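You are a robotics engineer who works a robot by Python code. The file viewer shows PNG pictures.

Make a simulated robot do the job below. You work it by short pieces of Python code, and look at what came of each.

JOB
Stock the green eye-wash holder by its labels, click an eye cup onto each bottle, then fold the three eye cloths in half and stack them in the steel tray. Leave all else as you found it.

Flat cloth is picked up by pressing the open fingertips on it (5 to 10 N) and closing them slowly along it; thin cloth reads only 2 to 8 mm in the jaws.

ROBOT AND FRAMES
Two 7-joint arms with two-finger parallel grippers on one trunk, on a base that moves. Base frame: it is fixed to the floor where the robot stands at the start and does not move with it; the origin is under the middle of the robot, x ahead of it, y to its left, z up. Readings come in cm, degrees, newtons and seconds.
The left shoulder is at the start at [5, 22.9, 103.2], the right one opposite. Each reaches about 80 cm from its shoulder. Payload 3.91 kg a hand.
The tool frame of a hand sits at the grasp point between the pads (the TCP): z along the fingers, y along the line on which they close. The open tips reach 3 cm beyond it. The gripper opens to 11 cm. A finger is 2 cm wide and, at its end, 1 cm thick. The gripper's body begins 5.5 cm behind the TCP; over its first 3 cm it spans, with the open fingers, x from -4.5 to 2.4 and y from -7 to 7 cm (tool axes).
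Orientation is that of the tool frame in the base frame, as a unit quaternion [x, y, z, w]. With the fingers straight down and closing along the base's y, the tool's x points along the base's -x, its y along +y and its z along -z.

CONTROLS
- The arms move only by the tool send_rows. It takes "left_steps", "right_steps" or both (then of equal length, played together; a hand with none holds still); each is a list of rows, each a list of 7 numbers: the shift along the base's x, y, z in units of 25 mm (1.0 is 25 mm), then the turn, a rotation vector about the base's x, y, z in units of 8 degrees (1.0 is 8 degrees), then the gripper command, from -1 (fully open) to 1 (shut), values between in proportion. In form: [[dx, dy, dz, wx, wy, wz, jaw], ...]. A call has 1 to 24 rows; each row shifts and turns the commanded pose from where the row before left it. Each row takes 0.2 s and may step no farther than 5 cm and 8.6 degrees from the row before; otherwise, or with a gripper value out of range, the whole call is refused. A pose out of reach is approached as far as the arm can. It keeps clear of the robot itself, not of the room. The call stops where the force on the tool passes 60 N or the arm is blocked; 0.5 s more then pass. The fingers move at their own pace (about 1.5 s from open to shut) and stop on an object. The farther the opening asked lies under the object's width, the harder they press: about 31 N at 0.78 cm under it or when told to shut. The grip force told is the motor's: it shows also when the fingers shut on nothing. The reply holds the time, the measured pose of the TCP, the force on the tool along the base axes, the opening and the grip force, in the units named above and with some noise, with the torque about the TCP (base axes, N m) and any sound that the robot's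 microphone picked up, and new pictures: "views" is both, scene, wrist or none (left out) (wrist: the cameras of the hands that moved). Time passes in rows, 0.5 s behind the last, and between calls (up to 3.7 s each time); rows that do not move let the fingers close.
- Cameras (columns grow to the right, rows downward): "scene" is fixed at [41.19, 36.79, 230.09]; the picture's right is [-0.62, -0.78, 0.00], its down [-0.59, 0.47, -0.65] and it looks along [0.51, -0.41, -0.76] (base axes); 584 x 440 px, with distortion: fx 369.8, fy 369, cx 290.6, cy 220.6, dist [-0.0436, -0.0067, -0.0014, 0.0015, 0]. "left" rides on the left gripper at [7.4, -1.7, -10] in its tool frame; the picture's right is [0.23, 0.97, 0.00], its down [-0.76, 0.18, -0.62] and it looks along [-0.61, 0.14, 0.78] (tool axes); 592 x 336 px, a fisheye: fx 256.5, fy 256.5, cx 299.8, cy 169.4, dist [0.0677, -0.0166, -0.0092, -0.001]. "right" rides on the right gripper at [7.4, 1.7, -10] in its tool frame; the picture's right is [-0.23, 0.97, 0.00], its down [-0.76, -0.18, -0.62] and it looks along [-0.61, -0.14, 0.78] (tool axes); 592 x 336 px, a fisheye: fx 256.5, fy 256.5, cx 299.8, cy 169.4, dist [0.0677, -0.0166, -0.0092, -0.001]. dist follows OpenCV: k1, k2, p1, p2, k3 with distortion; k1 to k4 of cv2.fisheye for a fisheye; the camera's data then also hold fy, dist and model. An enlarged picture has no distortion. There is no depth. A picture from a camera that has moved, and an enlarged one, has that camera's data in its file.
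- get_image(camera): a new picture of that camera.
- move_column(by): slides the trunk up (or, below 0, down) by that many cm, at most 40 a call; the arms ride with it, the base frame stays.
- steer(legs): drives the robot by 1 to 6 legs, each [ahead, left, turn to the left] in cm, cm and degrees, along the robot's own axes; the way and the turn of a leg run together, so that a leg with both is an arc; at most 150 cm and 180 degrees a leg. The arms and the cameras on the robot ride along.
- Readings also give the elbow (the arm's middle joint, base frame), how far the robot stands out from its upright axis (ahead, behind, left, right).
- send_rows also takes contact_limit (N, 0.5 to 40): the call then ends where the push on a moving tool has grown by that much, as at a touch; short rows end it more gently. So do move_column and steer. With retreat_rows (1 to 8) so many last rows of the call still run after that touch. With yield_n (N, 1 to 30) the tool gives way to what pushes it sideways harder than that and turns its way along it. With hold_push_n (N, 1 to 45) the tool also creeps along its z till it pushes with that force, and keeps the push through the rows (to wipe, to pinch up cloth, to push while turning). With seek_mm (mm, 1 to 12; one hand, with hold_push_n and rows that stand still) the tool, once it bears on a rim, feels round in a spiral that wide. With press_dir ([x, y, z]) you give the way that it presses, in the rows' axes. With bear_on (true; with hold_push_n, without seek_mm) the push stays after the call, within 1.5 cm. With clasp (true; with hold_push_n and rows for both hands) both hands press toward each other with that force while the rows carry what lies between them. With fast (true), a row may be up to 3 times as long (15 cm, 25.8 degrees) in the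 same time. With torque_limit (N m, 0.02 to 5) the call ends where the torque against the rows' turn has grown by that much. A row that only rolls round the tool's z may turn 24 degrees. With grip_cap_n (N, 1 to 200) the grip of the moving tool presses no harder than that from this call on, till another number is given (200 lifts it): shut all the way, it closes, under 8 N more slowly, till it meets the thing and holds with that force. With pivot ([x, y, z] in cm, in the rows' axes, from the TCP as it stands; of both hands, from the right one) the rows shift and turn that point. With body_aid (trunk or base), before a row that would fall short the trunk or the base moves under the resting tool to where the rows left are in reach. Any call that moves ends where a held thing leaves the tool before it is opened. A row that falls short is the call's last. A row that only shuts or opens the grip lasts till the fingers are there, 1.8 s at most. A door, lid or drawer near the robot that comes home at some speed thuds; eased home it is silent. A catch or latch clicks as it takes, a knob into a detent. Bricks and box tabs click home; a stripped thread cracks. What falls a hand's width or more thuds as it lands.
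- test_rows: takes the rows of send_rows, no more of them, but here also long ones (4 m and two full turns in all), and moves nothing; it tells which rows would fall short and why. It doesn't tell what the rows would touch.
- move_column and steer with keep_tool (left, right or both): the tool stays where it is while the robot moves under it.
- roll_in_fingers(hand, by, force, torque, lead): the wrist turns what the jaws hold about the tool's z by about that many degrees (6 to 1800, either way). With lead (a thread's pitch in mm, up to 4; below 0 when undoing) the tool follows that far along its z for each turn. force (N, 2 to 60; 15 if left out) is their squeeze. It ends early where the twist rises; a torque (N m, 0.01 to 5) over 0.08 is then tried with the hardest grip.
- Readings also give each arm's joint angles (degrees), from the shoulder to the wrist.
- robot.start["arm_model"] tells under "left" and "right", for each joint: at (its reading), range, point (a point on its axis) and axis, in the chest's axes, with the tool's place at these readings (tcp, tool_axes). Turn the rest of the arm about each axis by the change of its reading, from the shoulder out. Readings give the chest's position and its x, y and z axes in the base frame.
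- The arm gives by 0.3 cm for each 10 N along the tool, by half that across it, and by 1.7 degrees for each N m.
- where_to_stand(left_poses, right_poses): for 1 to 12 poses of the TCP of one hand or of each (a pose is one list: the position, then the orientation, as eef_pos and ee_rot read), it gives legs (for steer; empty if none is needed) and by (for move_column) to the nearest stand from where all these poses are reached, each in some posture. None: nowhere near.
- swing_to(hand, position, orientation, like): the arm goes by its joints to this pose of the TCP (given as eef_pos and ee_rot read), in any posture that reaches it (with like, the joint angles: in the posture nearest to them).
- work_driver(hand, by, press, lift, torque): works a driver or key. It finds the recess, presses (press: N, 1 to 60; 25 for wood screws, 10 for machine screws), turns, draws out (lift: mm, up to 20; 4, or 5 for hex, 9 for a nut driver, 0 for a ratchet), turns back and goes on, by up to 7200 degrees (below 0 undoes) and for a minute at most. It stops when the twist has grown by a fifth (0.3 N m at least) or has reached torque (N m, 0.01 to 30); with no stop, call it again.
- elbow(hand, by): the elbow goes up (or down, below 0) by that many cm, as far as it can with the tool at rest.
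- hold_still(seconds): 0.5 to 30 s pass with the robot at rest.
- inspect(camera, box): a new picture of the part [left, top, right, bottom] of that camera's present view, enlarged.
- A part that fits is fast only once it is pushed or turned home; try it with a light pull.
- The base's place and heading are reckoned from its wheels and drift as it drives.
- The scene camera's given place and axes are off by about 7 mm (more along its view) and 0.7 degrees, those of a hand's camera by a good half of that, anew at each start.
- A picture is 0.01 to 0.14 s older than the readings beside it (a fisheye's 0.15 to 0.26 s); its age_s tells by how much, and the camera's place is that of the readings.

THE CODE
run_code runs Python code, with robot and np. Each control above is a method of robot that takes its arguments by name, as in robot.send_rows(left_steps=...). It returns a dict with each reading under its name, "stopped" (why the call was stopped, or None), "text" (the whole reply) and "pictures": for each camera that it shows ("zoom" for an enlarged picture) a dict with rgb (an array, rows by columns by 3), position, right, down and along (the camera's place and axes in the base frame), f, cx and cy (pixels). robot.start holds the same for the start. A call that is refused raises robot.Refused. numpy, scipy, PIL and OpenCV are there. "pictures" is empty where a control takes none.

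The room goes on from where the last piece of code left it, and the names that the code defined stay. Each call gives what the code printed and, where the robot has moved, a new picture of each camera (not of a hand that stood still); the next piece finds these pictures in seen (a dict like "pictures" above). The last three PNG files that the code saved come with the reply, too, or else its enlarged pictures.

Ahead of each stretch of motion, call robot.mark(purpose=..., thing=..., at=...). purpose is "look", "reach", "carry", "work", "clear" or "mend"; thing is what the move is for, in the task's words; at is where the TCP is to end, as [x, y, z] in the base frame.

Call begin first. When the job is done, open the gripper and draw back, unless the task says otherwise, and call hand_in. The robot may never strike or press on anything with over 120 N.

Request:
begin()

```text
The code runs in /workdir/runs/start0.
time_s: 0.0
left_eef_pos: [30.04, 18.34, 103.86]
left_ee_rot: [0.0, 1.0, -0.004, 0.001]
left_ft_force: [0.0, 0.0, 0.0]
left_wrist_torque: [0.0, 0.0, 0.0]
left_finger_gap: 11.0
left_grip_force: 0.1
left_joint angles: [-14.8, 137.7, 46.8, 124.1, -39.6, 80.7, -123.5]
left_elbow: [12.41, 42.69, 125.99]
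right_eef_pos: [41.37, -4.41, 95.49]
right_ee_rot: [0.003, 1.0, -0.002, 0.004]
right_ft_force: [0.0, 0.0, 0.0]
right_wrist_torque: [0.0, 0.0, 0.0]
right_finger_gap: 11.0
right_grip_force: 0.2
right_joint angles: [102.4, 22.8, -84.2, 100.2, -77.2, 98.4, -100.8]
right_elbow: [33.6, -33.1, 109.68]
trunk travel left (down, up): [-25.2, 25.1]
robot x, y, heading: [0.13, 0.24, -0.1]
stands out: [46.0, 30.0, 50.0, 39.0]
chest position: [-0.01, 0.0, 103.19]
chest axes: [[1.0, 0.0, 0.0], [0.0, 1.0, 0.0], [0.0, 0.0, 1.0]]
at 0 s; pictures: scene, right, left
```

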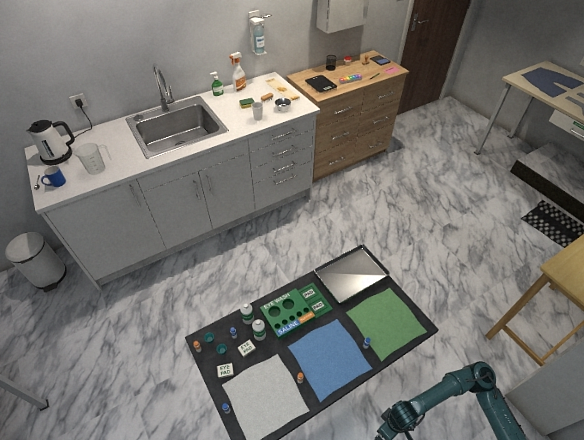

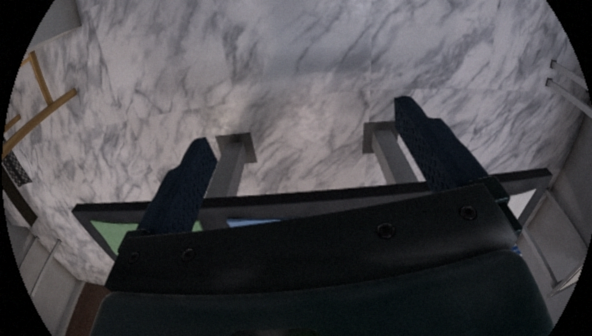

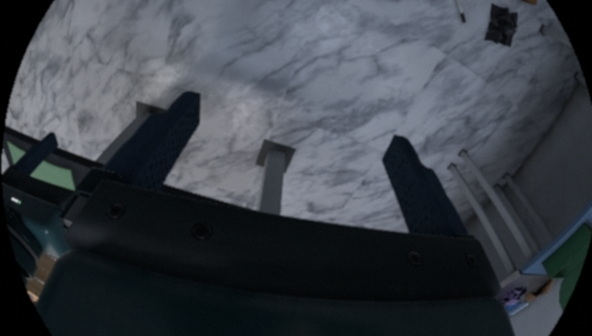

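```python
print(robot.start.keys())
print(robot.start['arm_model'])
for k,v in robot.start['pictures'].items():
    print(k,{a:b for a,b in v.items() if a!='rgb'})
r=robot.inspect(camera='scene',box=[180,235,445,440])
z0=r['pictures']['zoom']
print({a:b for a,b in z0.items() if a!='rgb'}, z0['rgb'].shape)
r=robot.inspect(camera='scene',box=[255,270,345,345])
z1=r['pictures']['zoom']
r=robot.inspect(camera='scene',box=[185,295,285,385])
z2=r['pictures']['zoom']
```

```text
dict_keys(['stopped', 'text', 'time_s', 'left_eef_pos', 'left_ee_rot', 'left_ft_force', 'left_wrist_torque', 'left_finger_gap', 'left_grip_force', 'left_joint angles', 'left_elbow', 'right_eef_pos', 'right_ee_rot', 'right_ft_force', 'right_wrist_torque', 'right_finger_gap', 'right_grip_force', 'right_joint angles', 'right_elbow', 'trunk travel left (down, up)', 'robot x, y, heading', 'stands out', 'chest position', 'chest axes', 'pictures', 'arm_model'])
{'left': {'at': [-14.83, 137.75, 46.79, 124.14, -39.64, 80.73, -123.49], 'range': [[-66.0, 170.0], [-23.0, 147.0], [-147.0, 147.0], [2.0, 144.0], [-164.0, 164.0], [-115.0, 115.0], [-172.0, 172.0]], 'point': [[5.0, 16.46, 0.0], [5.0, 22.9, 0.0], [6.76, 29.15, 6.65], [12.45, 42.67, 22.78], [18.88, 35.26, 22.82], [30.0, 18.46, 19.66], [30.02, 18.42, 14.16]], 'axis': [[0.0, -1.0, 0.0], [0.9667, 0.0, -0.256], [-0.1895, -0.6724, -0.7155], [0.5868, 0.5068, -0.6316], [-0.5453, 0.8239, 0.1545], [0.8338, 0.5521, -0.0016], [-0.0024, 0.0066, 1.0]], 'slides': [False, False, False, False, False, False, False], 'tcp': [30.05, 18.33, 0.66], 'tool_axes': [[-1.0, -0.0004, -0.0024], [-0.0004, 1.0, -0.0066], [0.0024, -0.0066, -1.0]]}, 'right': {'at': [102.4, 22.76, -84.16, 100.15, -77.16, 98.4, -100.77], 'range': [[-66.0, 170.0], [-23.0, 147.0], [-147.0, 147.0], [2.0, 144.0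], [-164.0, 164.0], [-115.0, 115.0], [-172.0, 172.0]], 'point': [[5.0, -16.46, 0.0], [5.0, -22.9, 0.0], [13.38, -26.5, 1.84], [33.63, -33.06, 6.5], [37.35, -24.18, 8.34], [41.22, -4.36, 11.28], [41.26, -4.38, 5.78]], 'axis': [[0.0, -1.0, 0.0], [0.2147, 0.0, -0.9767], [0.9006, -0.3869, 0.198], [-0.2521, -0.0938, 0.9632], [0.1898, 0.9712, 0.1443], [-0.9812, 0.1929, -0.0073], [0.0068, -0.0031, -1.0]], 'slides': [False, False, False, False, False, False, False], 'tcp': [41.35, -4.42, -7.71], 'tool_axes': [[-1.0, 0.0062, -0.0068], [0.0062, 1.0, -0.0031], [0.0068, -0.0031, -1.0]]}}
scene {'position': array([ 41.19,  36.79, 230.09]), 'right': array([-0.6248, -0.7808,  0.    ]), 'down': array([-0.5935,  0.4749, -0.6498]), 'along': array([ 0.5073, -0.406 , -0.7601]), 'f': 369.8, 'cx': 290.6, 'cy': 220.6, 'fy': 369.0, 'dist': array([-0.0436, -0.0067, -0.0014,  0.0015,  0.    ]), 'model': 'radial', 'age_s': 0.024}
right {'position': array([ 33.91,  -2.72, 105.53]), 'right': array([ 2.329e-01,  9.725e-01, -4.000e-04]), 'down': array([ 0.7559, -0.1807,  0.6292]), 'along': array([ 0.6118, -0.1469, -0.7772]), 'f': 256.5, 'cx': 299.8, 'cy': 169.4, 'fy': 256.5, 'dist': array([ 0.0677, -0.0166, -0.0092, -0.001 ]), 'model': 'fisheye', 'age_s': 0.155}
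left {'position': array([ 22.54,  16.69, 113.84]), 'right': array([-0.2278,  0.9737, -0.0062]), 'down': array([0.7595, 0.1817, 0.6247]), 'along': array([ 0.6093,  0.1375, -0.7809]), 'f': 256.5, 'cx': 299.8, 'cy': 169.4, 'fy': 256.5, 'dist': array([ 0.0677, -0.0166, -0.0092, -0.001 ]), 'model': 'fisheye', 'age_s': 0.196}
{'position': array([ 41.19,  36.79, 230.09]), 'right': array([-0.6248, -0.7808,  0.    ]), 'down': array([-0.5935,  0.4749, -0.6498]), 'along': array([ 0.5073, -0.406 , -0.7601]), 'f': 773.4, 'cx': 245.1, 'cy': -30.3, 'age_s': 0.024} (443, 584, 3)
at 0 s; pictures: 002_zoom.png, 003_zoom.png, 004_zoom.png
```

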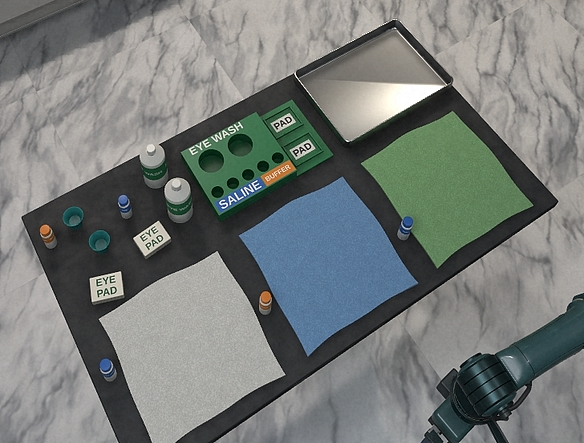

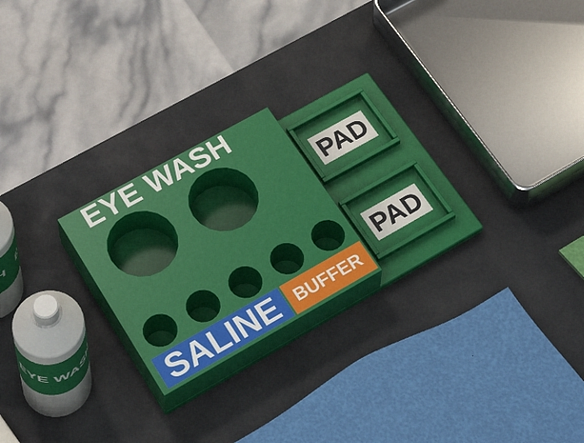

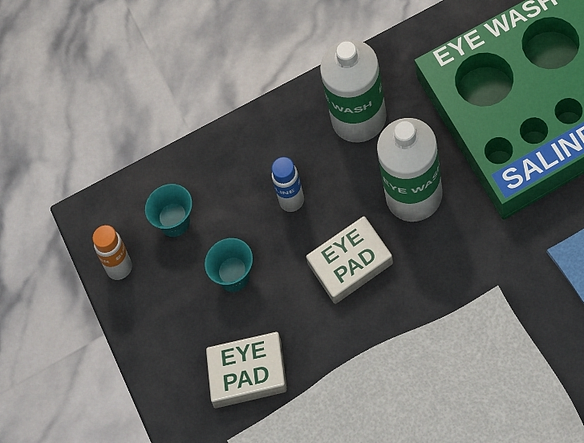

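```python
import cv2
from PIL import Image
from scipy.spatial.transform import Rotation as Rot
np.set_printoptions(precision=2,suppress=True,linewidth=150)
def ray(p,u,v):
    fx=p['f']; fy=p.get('fy',fx)
    K=np.array([[fx,0,p['cx']],[0,fy,p['cy']],[0,0,1.]])
    if p.get('model')=='fisheye':
        xd=(u-p['cx'])/fx; yd=(v-p['cy'])/fy
        td=np.hypot(xd,yd); k=p['dist']; t=td
        for i in range(30):
            t=td/(1+k[0]*t**2+k[1]*t**4+k[2]*t**6+k[3]*t**8)
        s=np.sin(t)/max(td,1e-9)
        d=np.array([xd*s,yd*s,np.cos(t)])
    elif p.get('model')=='radial':
        q=cv2.undistortPoints(np.array([[[u,v]]],float),K,np.array(p['dist'],float))[0,0]
        d=np.array([q[0],q[1],1])
    else:
        d=np.array([(u-p['cx'])/fx,(v-p['cy'])/fy,1])
    d=d[0]*np.array(p['right'])+d[1]*np.array(p['down'])+d[2]*np.array(p['along'])
    return np.array(p['position'],float),d/np.linalg.norm(d)
def onz(p,u,v,z):
    o,d=ray(p,u,v); return o+d*(z-o[2])/d[2]
def proj(p,X):
    X=np.atleast_2d(np.array(X,float))-np.array(p['position'])
    M=np.array([p['right'],p['down'],p['along']]).T
    c=X@np.linalg.inv(M).T
    fx=p['f']; fy=p.get('fy',fx)
    if p.get('model')=='fisheye':
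        r=np.hypot(c[:,0],c[:,1]); t=np.arctan2(r,c[:,2]); k=p['dist']
        td=t*(1+k[0]*t**2+k[1]*t**4+k[2]*t**6+k[3]*t**8)
        x=c[:,0]/np.maximum(r,1e-9)*td; y=c[:,1]/np.maximum(r,1e-9)*td
    else:
        x=c[:,0]/c[:,2]; y=c[:,1]/c[:,2]
        if p.get('model')=='radial':
            k1,k2,p1,p2,k3=p['dist']; r2=x*x+y*y; f=1+k1*r2+k2*r2**2+k3*r2**3
            x,y=x*f+2*p1*x*y+p2*(r2+2*x*x), y*f+p1*(r2+2*y*y)+2*p2*x*y
    return np.squeeze(np.stack([fx*x+p['cx'],fy*y+p['cy']],1))
def tri(obs):
    A=np.zeros((3,3));b=np.zeros(3);rs=[]
    for p,u,v in obs:
        o,d=ray(p,u,v);M=np.eye(3)-np.outer(d,d);A+=M;b+=M@o;rs.append((o,M))
    X=np.linalg.solve(A,b)
    return X,[float(np.linalg.norm(M@(X-o))) for o,M in rs]
def zoom(cam,box):
    return robot.inspect(camera=cam,box=[int(b) for b in box])['pictures']['zoom']
def save(img,name,s=1):
    im=Image.fromarray(np.ascontiguousarray(img).astype(np.uint8))
    if s!=1: im=im.resize((int(im.width*s),int(im.height*s)),Image.BICUBIC)
    im.save(name)
S0=robot.start['pictures']
zr1=zoom('right',[60,170,180,270]); zr2=zoom('right',[460,140,580,240]); zs=zoom('scene',[380,280,450,350])
```

```text
at 0 s; pictures: 005_zoom.png, 006_zoom.png, 007_zoom.png
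```

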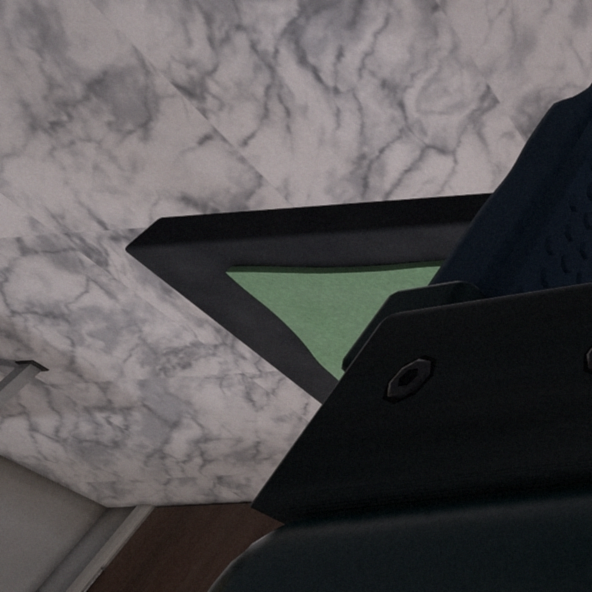

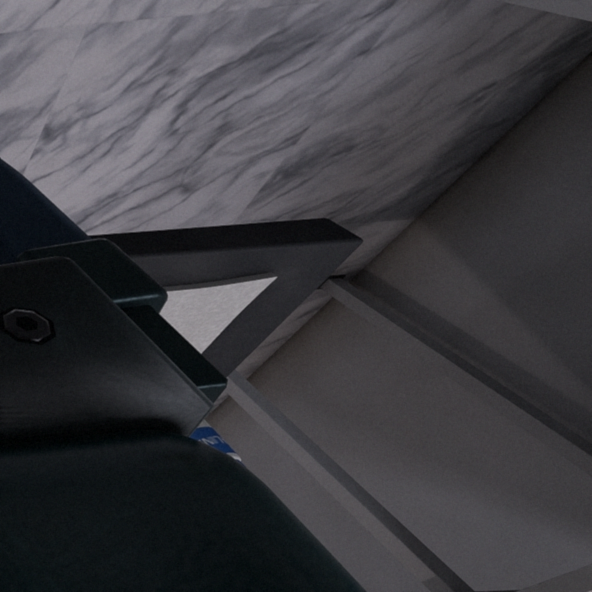

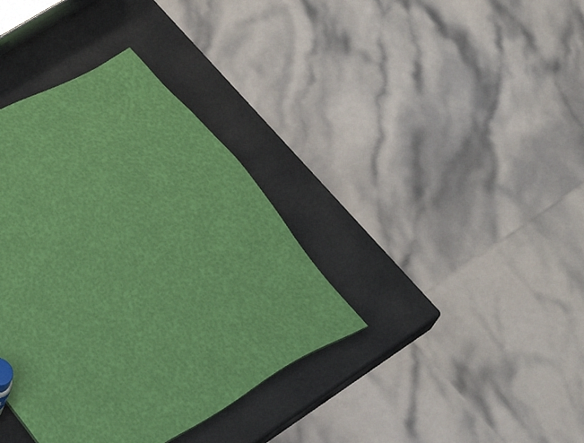

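```python
print(tri([(zr1,125,249),(zs,440,314)]))
print(tri([(zr1,226,271),(zs,367,326)]))
X,_=tri([(zr1,226,271),(zs,367,326)])
zt=X[2]
for n,(u,v) in dict(tl=(22,216),tr=(397,20),nr=(557,202),wNL=(155,455),wFL=(99,317),wFR=(218,251),wNR=(285,375),bFL=(239,234),bFR=(344,177),bNR=(417,284),bNL=(307,355),gFL=(361,161),gFR=(453,110),gNR=(532,208),gNL=(437,268)).items():
    print(n,onz(z0,u,v,zt))
print(onz(zr2,361,239,zt),onz(zr2,277,277,zt))
za=zoom('scene',[210,370,280,440]); zb=zoom('scene',[305,240,395,315]);zc=zoom('scene',[270,340,330,400])
```

```text
(array([ 53.17, -53.71,  81.01]), [0.01737450756305628, 0.017374507563080177])
(array([ 55.65, -48.83,  81.56]), [0.04534032651976298, 0.04534032651976222])
tl [117.76  32.25  81.56]
tr [105.24 -61.04  81.56]
nr [ 53.17 -53.12  81.56]
wNL [67.6  34.62 81.56]
wFL [91.86 30.4  81.56]
wFR [87.9   6.1  81.56]
wNR [63.33 10.15 81.56]
bFL [87.98  0.86 81.56]
bFR [ 83.85 -23.39  81.56]
bNR [ 59.64 -19.27  81.56]
bNL [63.34  5.01 81.56]
gFL [ 84.24 -28.63  81.56]
gFR [ 80.39 -52.83  81.56]
gNR [ 55.52 -48.17  81.56]
gNL [ 59.32 -24.43  81.56]
[64.18 35.17 81.56] [66.71 31.92 81.56]
at 0 s; pictures: 008_zoom.png, 009_zoom.png, 010_zoom.png
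```

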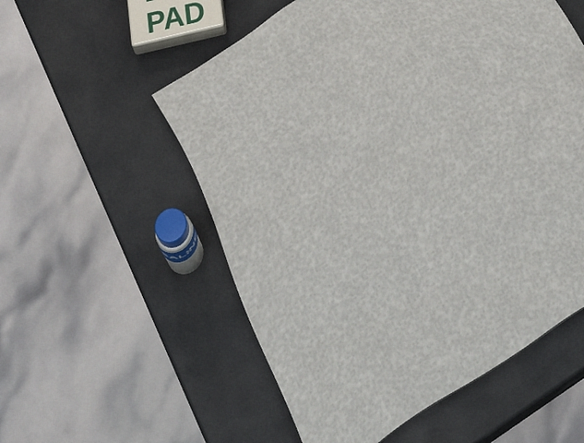

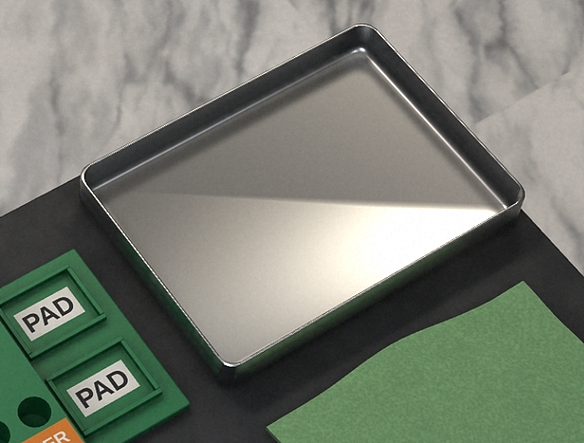

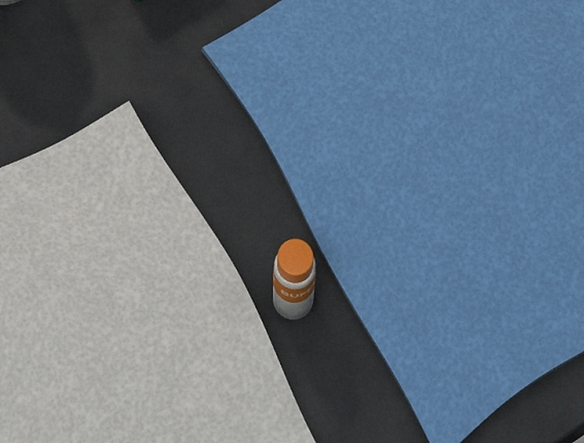

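```python
def topview(p,z,x0,x1,y0,y1,s=8,grid=10):
    xs=np.arange(x1,x0,-1/s); ys=np.arange(y1,y0,-1/s)
    Xg,Yg=np.meshgrid(xs,ys,indexing='ij')
    P=np.stack([Xg.ravel(),Yg.ravel(),np.full(Xg.size,z)],1)
    uv=proj(p,P).astype(np.float32)
    im=cv2.remap(p['rgb'],uv[:,0].reshape(Xg.shape),uv[:,1].reshape(Xg.shape),cv2.INTER_CUBIC)
    im=np.ascontiguousarray(im)
    if grid:
        for x in np.arange(np.ceil(x0/grid)*grid,x1,grid):
            r=int(round((x1-x)*s)); im[r,:]=(im[r,:]*0.6+np.array([255,255,0])*0.4); cv2.putText(im,'%g'%x,(2,r-2),0,0.4,(255,255,0),1)
        for y in np.arange(np.ceil(y0/grid)*grid,y1,grid):
            c=int(round((y1-y)*s)); 
            if c<im.shape[1]: im[:,c]=(im[:,c]*0.6+np.array([255,255,0])*0.4); cv2.putText(im,'%g'%y,(c+2,12),0,0.4,(255,255,0),1)
    return im
save(topview(z0,81.3,48,122,-65,45,s=9),'top.png')
def sc(u,v): # z0 px -> scene px
    o,d=ray(z0,u,v); return proj(S0['scene'],o+d*100)
tiles=[]
for (u,v) in [(48,237),(124,207),(265,303),(406,228),(108,371),(72,218),(98,242),(153,165),(178,200)]:
    c=sc(u,v); h=9 if u not in (153,178) else 14
    p=zoom('scene',[c[0]-h,c[1]-h,c[0]+h,c[1]+h]); tiles.append(cv2.resize(p['rgb'],(330,330),interpolation=cv2.INTER_AREA))
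save(np.vstack([np.hstack(tiles[i:i+3]) for i in (0,3,6)]),'tiles.png')
R=S0['right']
for u,v in [(216,137),(250,133),(257,162),(365,123),(395,122),(365,153)]: print(onz(R,u,v,0))
```

```text
[ 87.26 -58.22   0.  ]
[ 89.47 -40.74   0.  ]
[106.97 -43.21   0.  ]
[96.72 13.86  0.  ]
[99.15 28.57  0.  ]
[114.24  12.33   0.  ]
at 0 s; pictures: top.png, tiles.png
```

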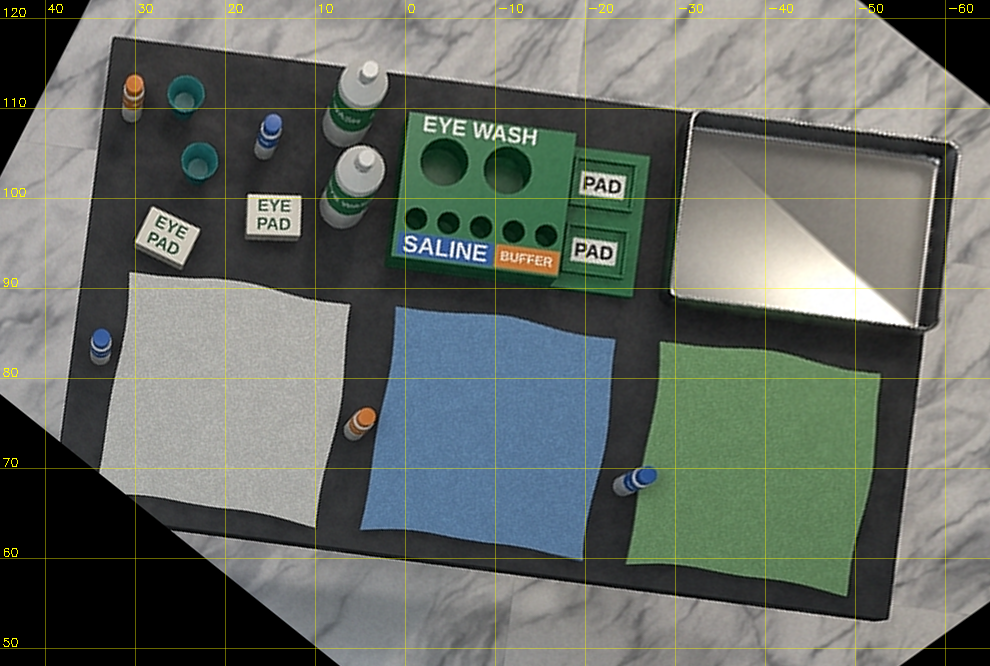

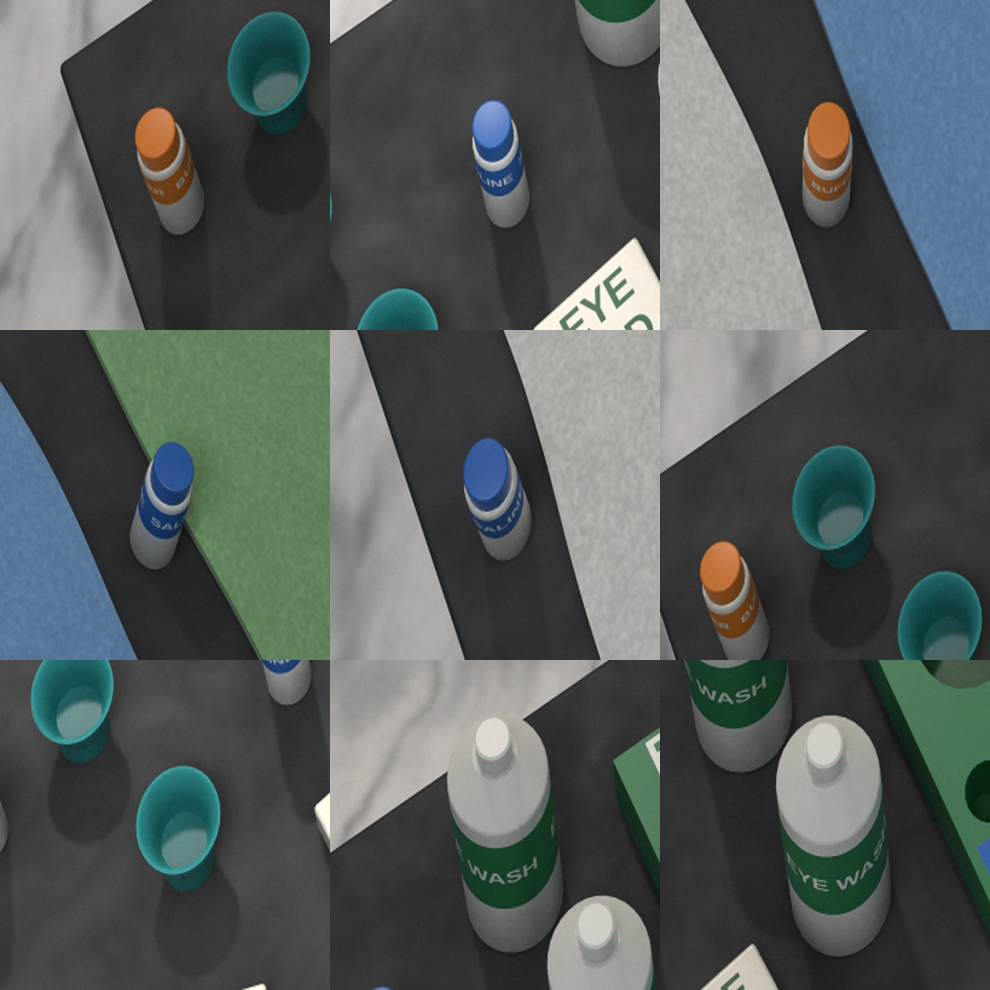

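```python
def mosaic(cam,box,n=None,tile=60):
    """high-res mosaic as one pinhole picture (same axes as the camera)"""
    x0,y0,x1,y1=box; ps=[]
    nx=int(np.ceil((x1-x0)/80)); ny=int(np.ceil((y1-y0)/60))
    for i in range(nx):
        for j in range(ny):
            cx=x0+(i+.5)*(x1-x0)/nx; cy=y0+(j+.5)*(y1-y0)/ny
            b=[max(cx-48,0),max(cy-36,0),min(cx+48,584),min(cy+36,440)]
            ps.append(zoom(cam,b))
    p0=ps[0]; f=2220.
    lim=[]
    for p in ps:
        h,w=p['rgb'].shape[:2]
        lim.append([(0-p['cx'])/p['f'],(0-p['cy'])/p['f'],(w-1-p['cx'])/p['f'],(h-1-p['cy'])/p['f']])
    lim=np.array(lim); a0,b0,a1,b1=lim[:,0].min(),lim[:,1].min(),lim[:,2].max(),lim[:,3].max()
    W=int((a1-a0)*f);H=int((b1-b0)*f); out=np.zeros((H,W,3),np.float32); wt=np.zeros((H,W),np.float32)
    U,V=np.meshgrid(a0+np.arange(W)/f,b0+np.arange(H)/f)
    for p in ps:
        h,w=p['rgb'].shape[:2]
        mu=(U*p['f']+p['cx']).astype(np.float32); mv=(V*p['f']+p['cy']).astype(np.float32)
        ww=np.clip(np.minimum(np.minimum(mu,w-1-mu),np.minimum(mv,h-1-mv)),0,30)
        out+=cv2.remap(p['rgb'],mu,mv,cv2.INTER_CUBIC)*ww[...,None]; wt+=ww
    q={k:p0[k] for k in ('position','right','down','along')}
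    q.update(f=f,cx=-a0*f,cy=-b0*f,rgb=(out/np.maximum(wt,1e-6)[...,None]).clip(0,255).astype(np.uint8))
    return q
M0=mosaic('scene',[182,240,442,440])
print(M0['rgb'].shape)
def crop(p,box,s=1):
    x0,y0,x1,y1=[int(b) for b in box]; q=dict(p)
    im=p['rgb'][max(y0,0):y1,max(x0,0):x1]; x0=max(x0,0);y0=max(y0,0)
    q['rgb']=cv2.resize(im,None,fx=s,fy=s,interpolation=cv2.INTER_CUBIC) if s!=1 else im.copy()
    q['f']=p['f']*s; q['cx']=(p['cx']-x0+.5)*s-.5; q['cy']=(p['cy']-y0+.5)*s-.5
    if 'fy' in p:q['fy']=p['fy']*s
    return q
def around(p,X,hw,hh=None,s=1):
    c=proj(p,X); hh=hh or hw
    return crop(p,[c[0]-hw,c[1]-hh,c[0]+hw,c[1]+hh],s)
cA=around(M0,[104,18,83],270,220,2); save(cA['rgb'],'a.png')
cB=around(M0,[99,-11,83],250,200,2); save(cB['rgb'],'b.png')
```

```text
(1340, 1794, 3)
at 0 s; pictures: a.png, b.png
```

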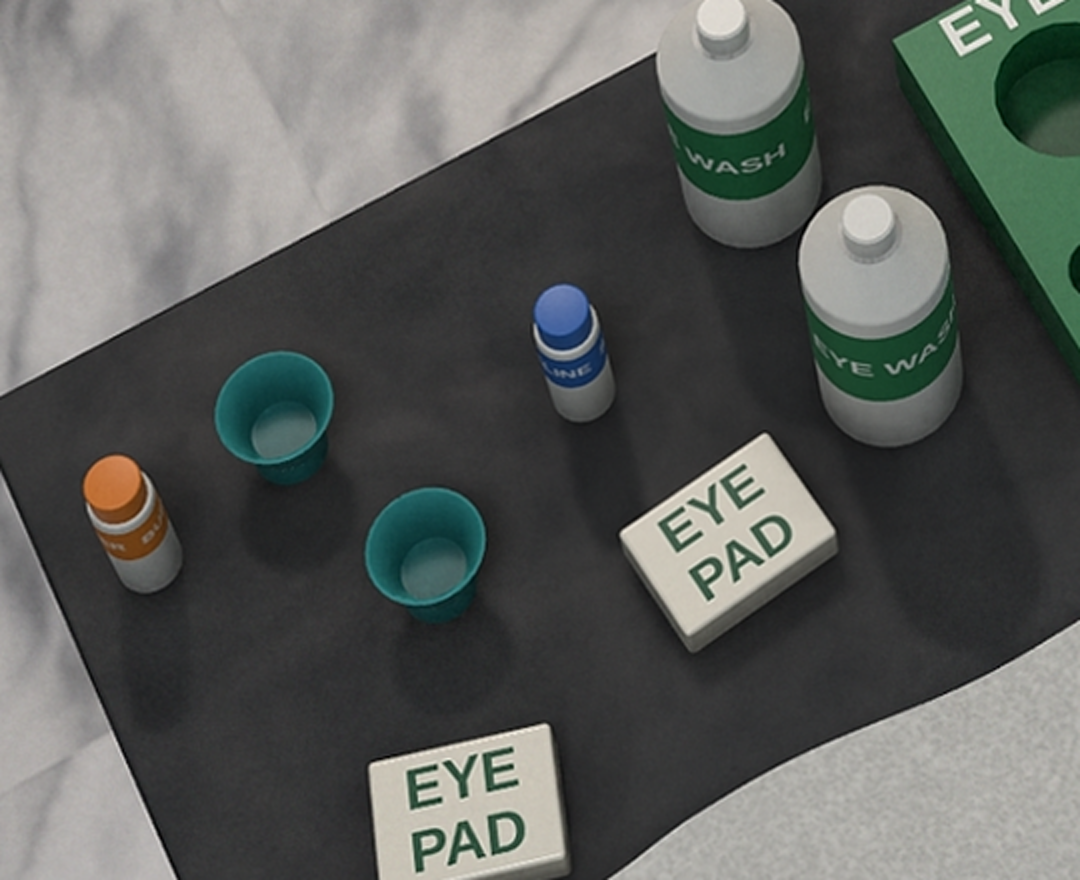

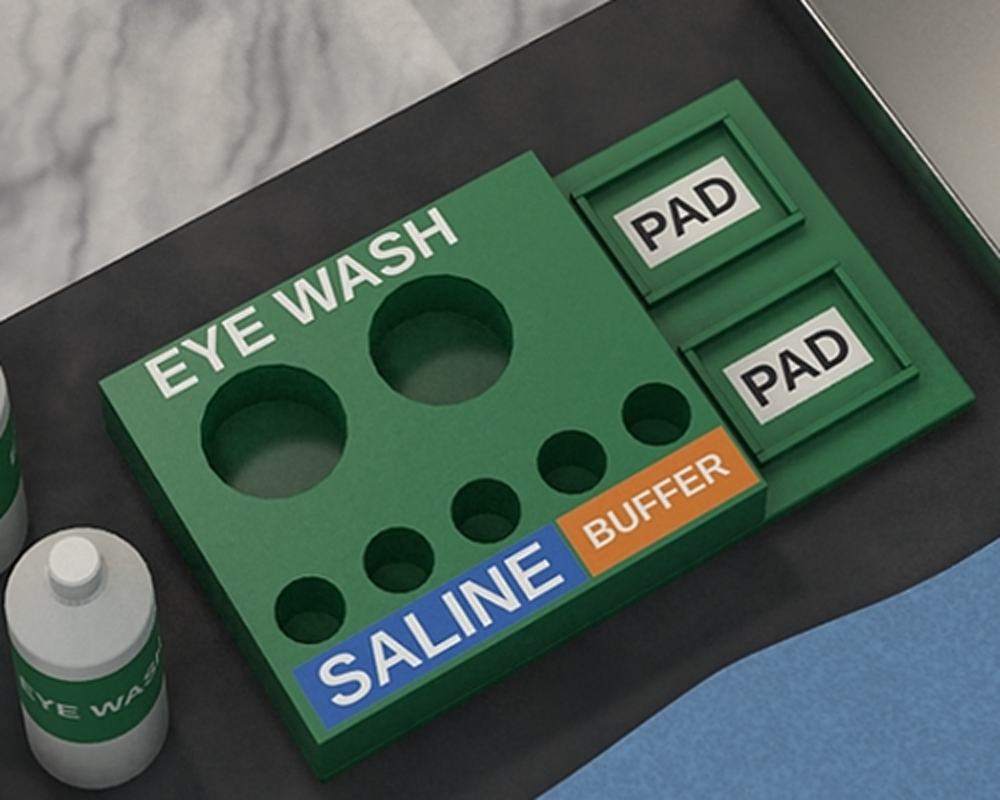

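```python
ZT=81.3
def height(p,base,top,z=None):
    z=ZT if z is None else z
    B=onz(p,*base,z); o,d=ray(p,*top)
    t=((B-o)[:2]@d[:2])/(d[:2]@d[:2]); T=o+t*d
    return B,T
def circ(p,pts,z):
    P=np.array([onz(p,u,v,z)[:2] for u,v in pts]); A=np.c_[2*P,np.ones(len(P))]
    s=np.linalg.lstsq(A,(P**2).sum(1),rcond=None)[0]; return s[:2],np.sqrt(s[2]+s[:2]@s[:2])
def hgt(p,c,top):
    o,d=ray(p,*top); t=((c-o[:2])@d[:2])/(d[:2]@d[:2]); return o+t*d
c,r=circ(cA,[(821,395),(850,432),(888,444),(935,428),(962,380)],ZT); print('bottle2',c,r,hgt(cA,c,(868,218)))
c,r=circ(cA,[(685,205),(710,237),(750,248),(795,231),(822,183)],ZT); print('bottle1',c,r,hgt(cA,c,(721,18)))
c,r=circ(cA,[(553,402),(566,417),(583,421),(604,413),(615,392)],ZT); print('B1',c,r,hgt(cA,c,(562,310)))
c,r=circ(cA,[(120,574),(134,589),(150,592),(172,582),(182,560)],ZT); print('O1',c,r,hgt(cA,c,(113,482)))
c,r=circ(cA,[(403,607),(420,620),(438,623),(462,614),(474,595)],ZT); print('cup2',c,r,hgt(cA,c,(426,547)))
print(circ(cA,[(366,550),(435,489),(486,535),(420,606)],ZT+4))
print('pad',height(cA,(693,654),(690,636)))
print([onz(cA,u,v,ZT+1.6) for u,v in [(620,535),(767,433),(838,530),(690,637)]])
print('holder',height(cB,(325,781),(318,742)))
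zh=ZT+3.5
print([onz(cB,u,v,zh) for u,v in [(99,382),(530,150),(767,481),(318,742)]])
print(circ(cB,[(201,435),(280,364),(348,425),(270,498)],zh),circ(cB,[(368,343),(443,274),(513,335),(438,405)],zh))
print(circ(cB,[(275,611),(312,576),(346,607),(308,644)],zh),circ(cB,[(622,415),(658,382),(691,412),(655,445)],zh))
print([onz(cB,u,v,ZT+1) for u,v in [(691,352),(826,273),(904,372),(762,450)]])
```

```text
bottle2 [99.16  6.98] 2.4946525075932713 [99.15  6.96 93.65]
bottle1 [108.1    6.71] 2.4990899657481127 [108.09   6.68  93.7 ]
B1 [105.34  15.67] 1.0975822582436638 [105.33  15.64  87.88]
O1 [109.45  30.39] 1.055349659299589 [109.44  30.35  88.05]
cup2 [102.69  23.22] 1.313574972269523 [102.68  23.17  84.55]
(array([102.36,  23.23]), np.float64(1.9648663293120916))
pad (array([95.38, 17.81, 81.3 ]), array([95.36, 17.76, 82.88]))
[array([99.65, 17.7 , 82.9 ]), array([99.48, 11.84, 82.9 ]), array([95.21, 11.88, 82.9 ]), array([95.33, 17.78, 82.9 ])]
holder (array([92.36,  2.21, 81.3 ]), array([92.44,  2.34, 84.62]))
[array([107.89,   0.4 ,  84.8 ]), array([105.57, -17.63,  84.8 ]), array([ 90.06, -15.77,  84.8 ]), array([92.38,  2.38, 84.8 ])]
(array([102.46,  -3.38]), np.float64(2.6019516944282626)) (array([101.58, -10.22]), np.float64(2.6125020047892566))
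(array([96.3 , -0.29]), np.float64(1.2349486500882603)) (array([ 94.48, -14.41]), np.float64(1.2293996938559746))
[array([ 96.47, -17.86,  82.3 ]), array([ 95.8 , -23.86,  82.3 ]), array([ 91.01, -23.4 ,  82.3 ]), array([ 91.92, -17.33,  82.3 ])]
at 0 s; pictures: none, as the robot has not moved
```

```python
from scipy.optimize import least_squares
AM=robot.start['arm_model']
def fk(side,q,full=False):
    m=AM[side]; Rm=np.eye(3); t=np.zeros(3); pts=[]
    for i in range(7):
        p=np.array(m['point'][i]); a=np.array(m['axis'][i]); a=a/np.linalg.norm(a)
        pts.append(Rm@p+t)
        Ri=Rot.from_rotvec(a*np.radians(q[i]-m['at'][i])).as_matrix()
        t=Rm@(p-Ri@p)+t; Rm=Rm@Ri
    P=Rm@np.array(m['tcp'])+t; T=Rm@np.array(m['tool_axes']).T
    return (P,T,np.array(pts)) if full else (P,T)
def ik(side,P,T,q0,w=0.02):
    lo,hi=np.array(AM[side]['range']).T
    def res(q):
        p,t=fk(side,q); return np.r_[p-P,Rot.from_matrix(t@T.T).as_rotvec()*30,w*0.1*(q-q0)]
    s=least_squares(res,np.clip(q0,lo+1.1,hi-1.1),bounds=(lo+1,hi-1)); r=res(s.x)
    return s.x,np.linalg.norm(r[:3]),np.degrees(np.linalg.norm(r[3:6])/30)
def ori(yaw=0,tilt=0,flip=False):
    """fingers down, leaning forward by tilt about the closing axis; yaw about z; flip: camera on the far side"""
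    T=np.diag([-1.,1,-1])
    if flip: T=Rot.from_euler('z',180,degrees=True).as_matrix()@T
    return Rot.from_euler('z',yaw,degrees=True).as_matrix()@Rot.from_euler('y',-tilt,degrees=True).as_matrix()@T
def quat(T): return Rot.from_matrix(T).as_quat()
TH=-7.6; Rt=Rot.from_euler('z',TH,degrees=True).as_matrix()
def W(a,l,z): return Rt@np.array([a,l,z],float)
def AL(X): return Rt.T@np.array(X,float)
print(ori(0,30)[:,2])
items=dict(O1=(104.5,44.6,88),cup1=(105.8,38.9,86),cup2=(98.7,36.6,86),B1=(102.3,29.5,88),bot1=(106.3,20.9,92),bot2=(97.4,20,92),pad1=(91,38.7,84),pad2=(94.7,27.5,84),B2=(77.3,44.6,88),O2=(72.6,15.5,88),B3=(70.3,-14.8,88),w1=(102,10.2,100),w2=(102,3.3,100),h1=(95.5,12.4,89),h5=(95.5,-1.8,89),f1=(102.6,-8,85),f2=(95.6,-8,85))
q0=np.array(AM['left']['at'])
for base in [(36,8),(42,8),(46,8)]:
  for tilt,flip in [(0,False),(20,False),(20,True),(35,True)]:
    bad=[]
    for n,(a,l,z) in items.items():
        q,e,ea=ik('left',np.array([a-base[0],l-base[1],z-110]),ori(0,tilt,flip),q0)
        if e>0.3: bad.append((n,round(e,1)))
    print(base,tilt,flip,bad)
print(robot.where_to_stand(left_poses=[list(W(*items[n]))+list(quat(ori(TH,0))) for n in ('O1','cup1','bot1','w2','f1','h5')])['text'])
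zf=zoom('right',[200,110,410,220])
```

```text
[ 0.5   0.   -0.87]
(36, 8) 0 False [('O1', np.float64(8.3)), ('cup1', np.float64(10.4)), ('cup2', np.float64(5.9)), ('B1', np.float64(9.6)), ('bot1', np.float64(14.3)), ('bot2', np.float64(9.3)), ('pad1', np.float64(1.2)), ('pad2', np.float64(6.9)), ('O2', np.float64(3.5)), ('B3', np.float64(26.0)), ('w1', np.float64(15.8)), ('w2', np.float64(19.7)), ('h1', np.float64(13.0)), ('h5', np.float64(21.9)), ('f1', np.float64(30.4)), ('f2', np.float64(27.5))]
(36, 8) 20 False [('O1', np.float64(4.4)), ('cup1', np.float64(6.9)), ('cup2', np.float64(2.3)), ('B1', np.float64(6.3)), ('bot1', np.float64(11.3)), ('bot2', np.float64(6.5)), ('pad2', np.float64(4.1)), ('O2', np.float64(3.4)), ('B3', np.float64(26.0)), ('w1', np.float64(13.1)), ('w2', np.float64(17.5)), ('h1', np.float64(10.9)), ('h5', np.float64(20.5)), ('f1', np.float64(29.2)), ('f2', np.float64(26.4))]
(36, 8) 20 True [('O1', np.float64(4.4)), ('cup1', np.float64(6.9)), ('cup2', np.float64(2.3)), ('B1', np.float64(6.3)), ('bot1', np.float64(11.3)), ('bot2', np.float64(6.5)), ('pad2', np.float64(4.1)), ('O2', np.float64(3.4)), ('B3', np.float64(26.0)), ('w1', np.float64(13.1)), ('w2', np.float64(17.5)), ('h1', np.float64(10.9)), ('h5', np.float64(20.5)), ('f1', np.float64(29.2)), ('f2', np.float64(26.4))]
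(36, 8) 35 True [('O1', np.float64(2.2)), ('cup1', np.float64(5.0)), ('cup2', np.float64(0.5)), ('B1', np.float64(4.6)), ('bot1', np.float64(9.7)), ('bot2', np.float64(5.1)), ('pad2', np.float64(3.1)), ('O2', np.float64(4.2)), ('B3', np.float64(26.4)), ('w1', np.float64(11.7)), ('w2', np.float64(16.3)), ('h1', np.float64(10.1)), ('h5', np.float64(20.0)), ('f1', np.float64(28.7)), ('f2', np.float64(26.1))]
(42, 8) 0 False [('O1', np.float64(4.0)), ('cup1', np.float64(6.2)), ('cup2', np.float64(2.0)), ('B1', np.float64(5.7)), ('bot1', np.float64(10.6)), ('bot2', np.float64(6.1)), ('pad2', np.float64(3.6)), ('O2', np.float64(3.0)), ('B3', np.float64(25.8)), ('w1', np.float64(12.7)), ('w2', np.float64(16.9)), ('h1', np.float64(10.3)), ('h5', np.float64(19.6)), ('f1', np.float64(27.9)), ('f2', np.float64(25.3))]
(42, 8) 20 False [('cup1', np.float64(2.5)), ('B1', np.float64(2.4)), ('bot1', np.float64(7.6)), ('bot2', np.float64(3.6)), ('pad2', np.float64(1.1)), ('O2', np.float64(3.6)), ('B3', np.float64(26.2)), ('w1', np.float64(10.3)), ('w2', np.float64(14.8)), ('h1', np.float64(8.5)), ('h5', np.float64(18.5)), ('f1', np.float64(26.8)), ('f2', np.float64(24.5))]
(42, 8) 20 True [('cup1', np.float64(2.5)), ('B1', np.float64(2.4)), ('bot1', np.float64(7.6)), ('bot2', np.float64(3.6)), ('pad2', np.float64(1.1)), ('O2', np.float64(3.6)), ('B3', np.float64(26.2)), ('w1', np.float64(10.3)), ('w2', np.float64(14.8)), ('h1', np.float64(8.5)), ('h5', np.float64(18.5)), ('f1', np.float64(26.8)), ('f2', np.float64(24.5))]
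(42, 8) 35 True [('cup1', np.float64(0.6)), ('B1', np.float64(0.9)), ('bot1', np.float64(6.1)), ('bot2', np.float64(2.5)), ('pad2', np.float64(0.6)), ('O2', np.float64(5.8)), ('B3', np.float64(26.8)), ('w1', np.float64(9.0)), ('w2', np.float64(13.8)), ('h1', np.float64(8.0)), ('h5', np.float64(18.1)), ('f1', np.float64(26.4)), ('f2', np.float64(24.3))]
(46, 8) 0 False [('O1', np.float64(1.2)), ('cup1', np.float64(3.5)), ('B1', np.float64(3.3)), ('bot1', np.float64(8.3)), ('bot2', np.float64(4.2)), ('pad2', np.float64(1.6)), ('O2', np.float64(3.1)), ('B3', np.float64(26.0)), ('w1', np.float64(10.9)), ('w2', np.float64(15.2)), ('h1', np.float64(8.7)), ('h5', np.float64(18.3)), ('f1', np.float64(26.4)), ('f2', np.float64(24.1))]
(46, 8) 20 False [('bot1', np.float64(5.4)), ('bot2', np.float64(1.9)), ('O2', np.float64(5.0)), ('B3', np.float64(26.6)), ('w1', np.float64(8.6)), ('w2', np.float64(13.3)), ('h1', np.float64(7.2)), ('h5', np.float64(17.4)), ('f1', np.float64(25.4)), ('f2', np.float64(23.4))]
(46, 8) 20 True [('bot1', np.float64(5.4)), ('bot2', np.float64(1.9)), ('O2', np.float64(5.0)), ('B3', np.float64(26.6)), ('w1', np.float64(8.6)), ('w2', np.float64(13.3)), ('h1', np.float64(7.2)), ('h5', np.float64(17.4)), ('f1', np.float64(25.4)), ('f2', np.float64(23.4))]
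(46, 8) 35 True [('bot1', np.float64(4.1)), ('bot2', np.float64(1.2)), ('B2', np.float64(1.3)), ('O2', np.float64(8.1)), ('B3', np.float64(27.3)), ('w1', np.float64(7.5)), ('w2', np.float64(12.4)), ('h1', np.float64(6.9)), ('h5', np.float64(17.2)), ('f1', np.float64(25.1)), ('f2', np.float64(23.4))]
legs: [[45.0, 15.0, 0.0], [0.0, 0.0, -90.0]]
by: -10.0
at 0 s; pictures: scene, 037_zoom.png
```

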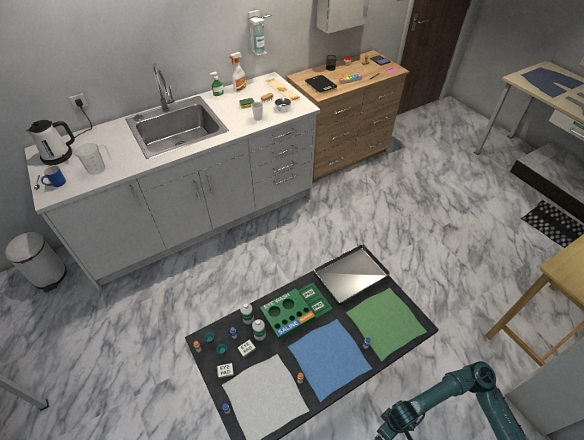

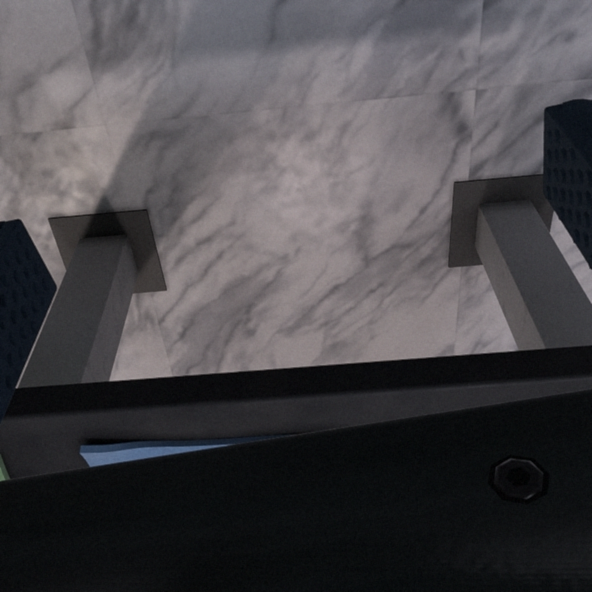

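```python
print(AL(onz(zf,50,217,0)),AL(onz(zf,148,210,0)),AL(onz(zf,455,182,0)),AL(onz(zf,449,267,0)))
qR=np.array(AM['right']['at'])
for s in ('left','right'):
    P,T,pts=fk(s,np.zeros(7),True); print(s,P,'\n',T,'\n',pts)
qn=np.array([100,25,-80,80,0,60,0.])
rng=np.random.default_rng(0)
def allik(side,P,T,n=30):
    lo,hi=np.array(AM[side]['range']).T; out=[]
    for i in range(n):
        q,e,ea=ik(side,P,T,rng.uniform(lo,hi),w=0.001)
        if e<0.2 and ea<0.5: out.append(q)
    return out
for q in allik('left',np.array([52,15,-22]),ori(0,15,True),20): print(q,fk('left',q,True)[2][3])
```

```text
[ 93.6  -45.99   0.  ] [ 93.98 -28.09   0.  ] [93.92 26.2   0.  ] [112.1   26.14   0.  ]
left [  4.99  22.9  -80.  ] 
 [[-1. -0. -0.]
 [-0.  1.  0.]
 [ 0.  0. -1.]] 
 [[  5.    16.46   0.  ]
 [  5.    22.9    0.  ]
 [  5.    22.9   -9.29]
 [  7.    22.9  -31.  ]
 [  5.    22.9  -40.61]
 [  5.01  22.9  -61.  ]
 [  5.    22.9  -66.5 ]]
right [  5.   -22.91 -80.  ] 
 [[-1.  0. -0.]
 [ 0.  1. -0.]
 [ 0. -0. -1.]] 
 [[  5.   -16.46   0.  ]
 [  5.   -22.9    0.  ]
 [  5.   -22.9   -9.3 ]
 [  7.   -22.9  -31.  ]
 [  5.   -22.9  -40.6 ]
 [  5.   -22.91 -61.01]
 [  5.   -22.91 -66.51]]
[ 123.93   18.42 -146.     98.22  -71.9    40.24   62.  ] [30.63 31.64 15.24]
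[  50.16   23.3   -40.94   98.24 -138.85  109.18   43.68] [ 28.23  33.95 -17.42]
[  58.88   30.37  -54.38   98.17   52.27 -101.22 -128.65] [ 29.2   37.17 -13.26]
[  93.3    36.88 -100.93   98.23 -102.27   73.82   64.01] [30.96 39.93  1.11]
[  46.92   19.41  -35.36   98.17   35.41 -112.26 -140.6 ] [ 27.75  32.11 -19.05]
[ 123.93   18.42 -146.     98.22  -71.9    40.24   62.  ] [30.63 31.64 15.24]
at 0 s; pictures: none, as the robot has not moved
```

```python
def show(r,keys=None):
    print('\n'.join(l for l in r['text'].split('\n') if keys is None or any(k in l for k in keys)))
robot.mark(purpose='reach',thing='saline vial',at=[66,15,110.8])
r=robot.move_column(by=7); show(r,['chest p','stopped','eef_pos'])
tgt=W(32,1,0); print(tgt)
r=robot.steer(legs=[[float(tgt[0]),float(tgt[1]),-7.5]]); show(r)
zz=zoom('scene',[330,330,520,440])
```

```text
left_eef_pos: [30.08, 18.34, 110.77]
right_eef_pos: [41.35, -4.42, 102.37]
chest position: [0.0, 0.0, 110.23]
[31.85 -3.24  0.  ]
time_s: 3.8
left_eef_pos: [63.3, 8.92, 110.82]
left_ee_rot: [0.065, 0.998, -0.004, 0.001]
left_ft_force: [0.2, -0.1, 0.0]
left_wrist_torque: [0.01, 0.02, 0.0]
left_finger_gap: 11.0
left_grip_force: 0.0
left_joint angles: [-14.9, 137.7, 46.8, 124.2, -39.7, 80.7, -123.4]
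left_elbow: [49.01, 35.3, 132.99]
right_eef_pos: [71.54, -15.11, 102.45]
right_ee_rot: [0.068, 0.998, -0.002, 0.003]
right_ft_force: [0.0, 0.0, -0.2]
right_wrist_torque: [0.0, 0.0, 0.0]
right_finger_gap: 11.0
right_grip_force: 0.0
right_joint angles: [102.4, 22.8, -84.2, 100.2, -77.2, 98.4, -100.8]
right_elbow: [60.19, -42.49, 116.7]
trunk travel left (down, up): [-32.2, 18.1]
robot x, y, heading: [31.01, -5.19, -7.6]
stands out: [46.0, 30.0, 50.0, 39.0]
chest position: [31.14, -5.39, 110.22]
chest axes: [[0.9917, -0.1289, -0.0003], [0.1289, 0.9917, 0.0001], [0.0003, -0.0001, 1.0]]
at 4 s; pictures: scene, right, left, 041_zoom.png
```

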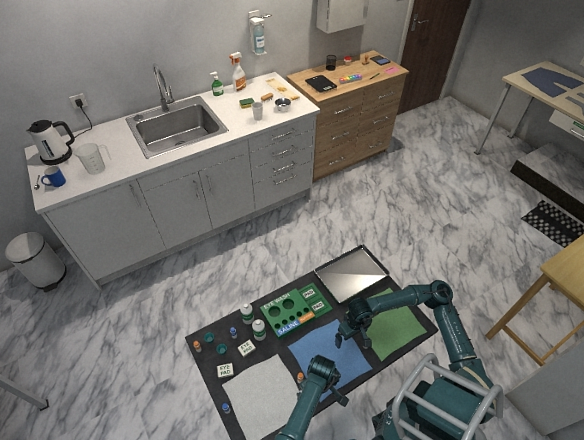

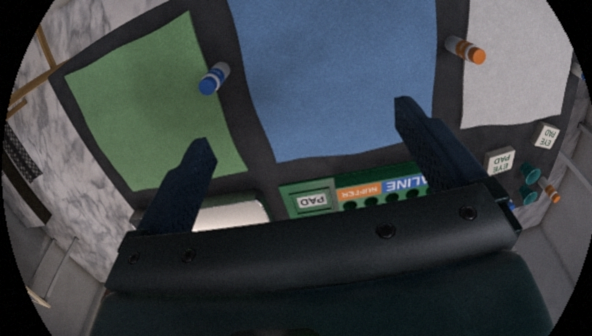

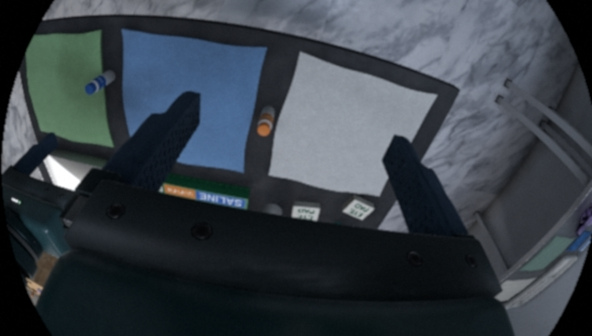

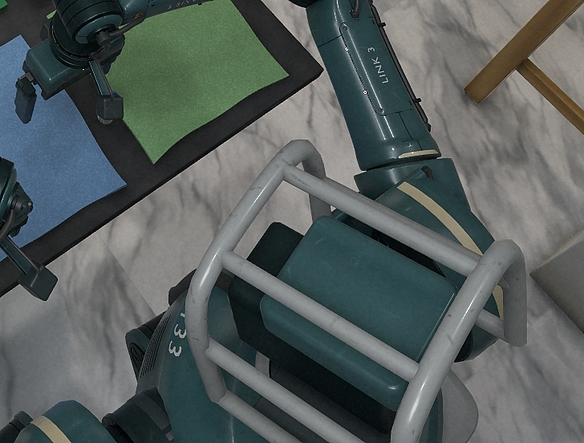

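```python
st=r
zt1=zoom('scene',[350,385,425,440])
for z in (25,60,90,110,120):
    print(z,AL(onz(zz,128,338,z)),AL(onz(zz,140,380,z)),AL(onz(zz,175,300,z)))
L1=robot.get_image(camera='left')['pictures']['left']; R1=robot.get_image(camera='right')['pictures']['right']
save(np.hstack([topview(L1,ZT,50,115,-60,45,s=6),topview(R1,ZT,50,115,-60,45,s=6)]),'top.png')
save(zt1['rgb'],'t.png',1.5)
print(robot.test_rows(left_steps=[[0,0,0,0,0,0,-1]])['text'])
```

```text
25 [ 51.54 -15.75  25.  ] [ 45.64 -13.45  25.  ] [ 51.95 -26.47  25.  ]
60 [48.88 -5.91 60.  ] [43.99 -4.   60.  ] [ 49.22 -14.8   60.  ]
90 [46.6   2.53 90.  ] [42.58  4.1  90.  ] [46.88 -4.8  90.  ]
110 [ 45.08   8.15 110.  ] [ 41.63   9.5  110.  ] [ 45.32   1.87 110.  ]
120 [ 44.32  10.96 120.  ] [ 41.16  12.19 120.  ] [ 44.54   5.2  120.  ]
Traceback (most recent call last):
  File "code10", line 6, in <module>
    save(np.hstack([topview(L1,ZT,50,115,-60,45,s=6),topview(R1,ZT,50,115,-60,45,s=6)]),'top.png')
                    ~~~~~~~^^^^^^^^^^^^^^^^^^^^^^^^^
  File "code4", line 10, in topview
    r=int(round((x1-x)*s)); im[r,:]=(im[r,:]*0.6+np.array([255,255,0])*0.4); cv2.putText(im,'%g'%x,(2,r-2),0,0.4,(255,255,0),1)
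                                     ~~^^^^^
IndexError: index 390 is out of bounds for axis 0 with size 390
at 4 s; pictures: 043_zoom.png
```

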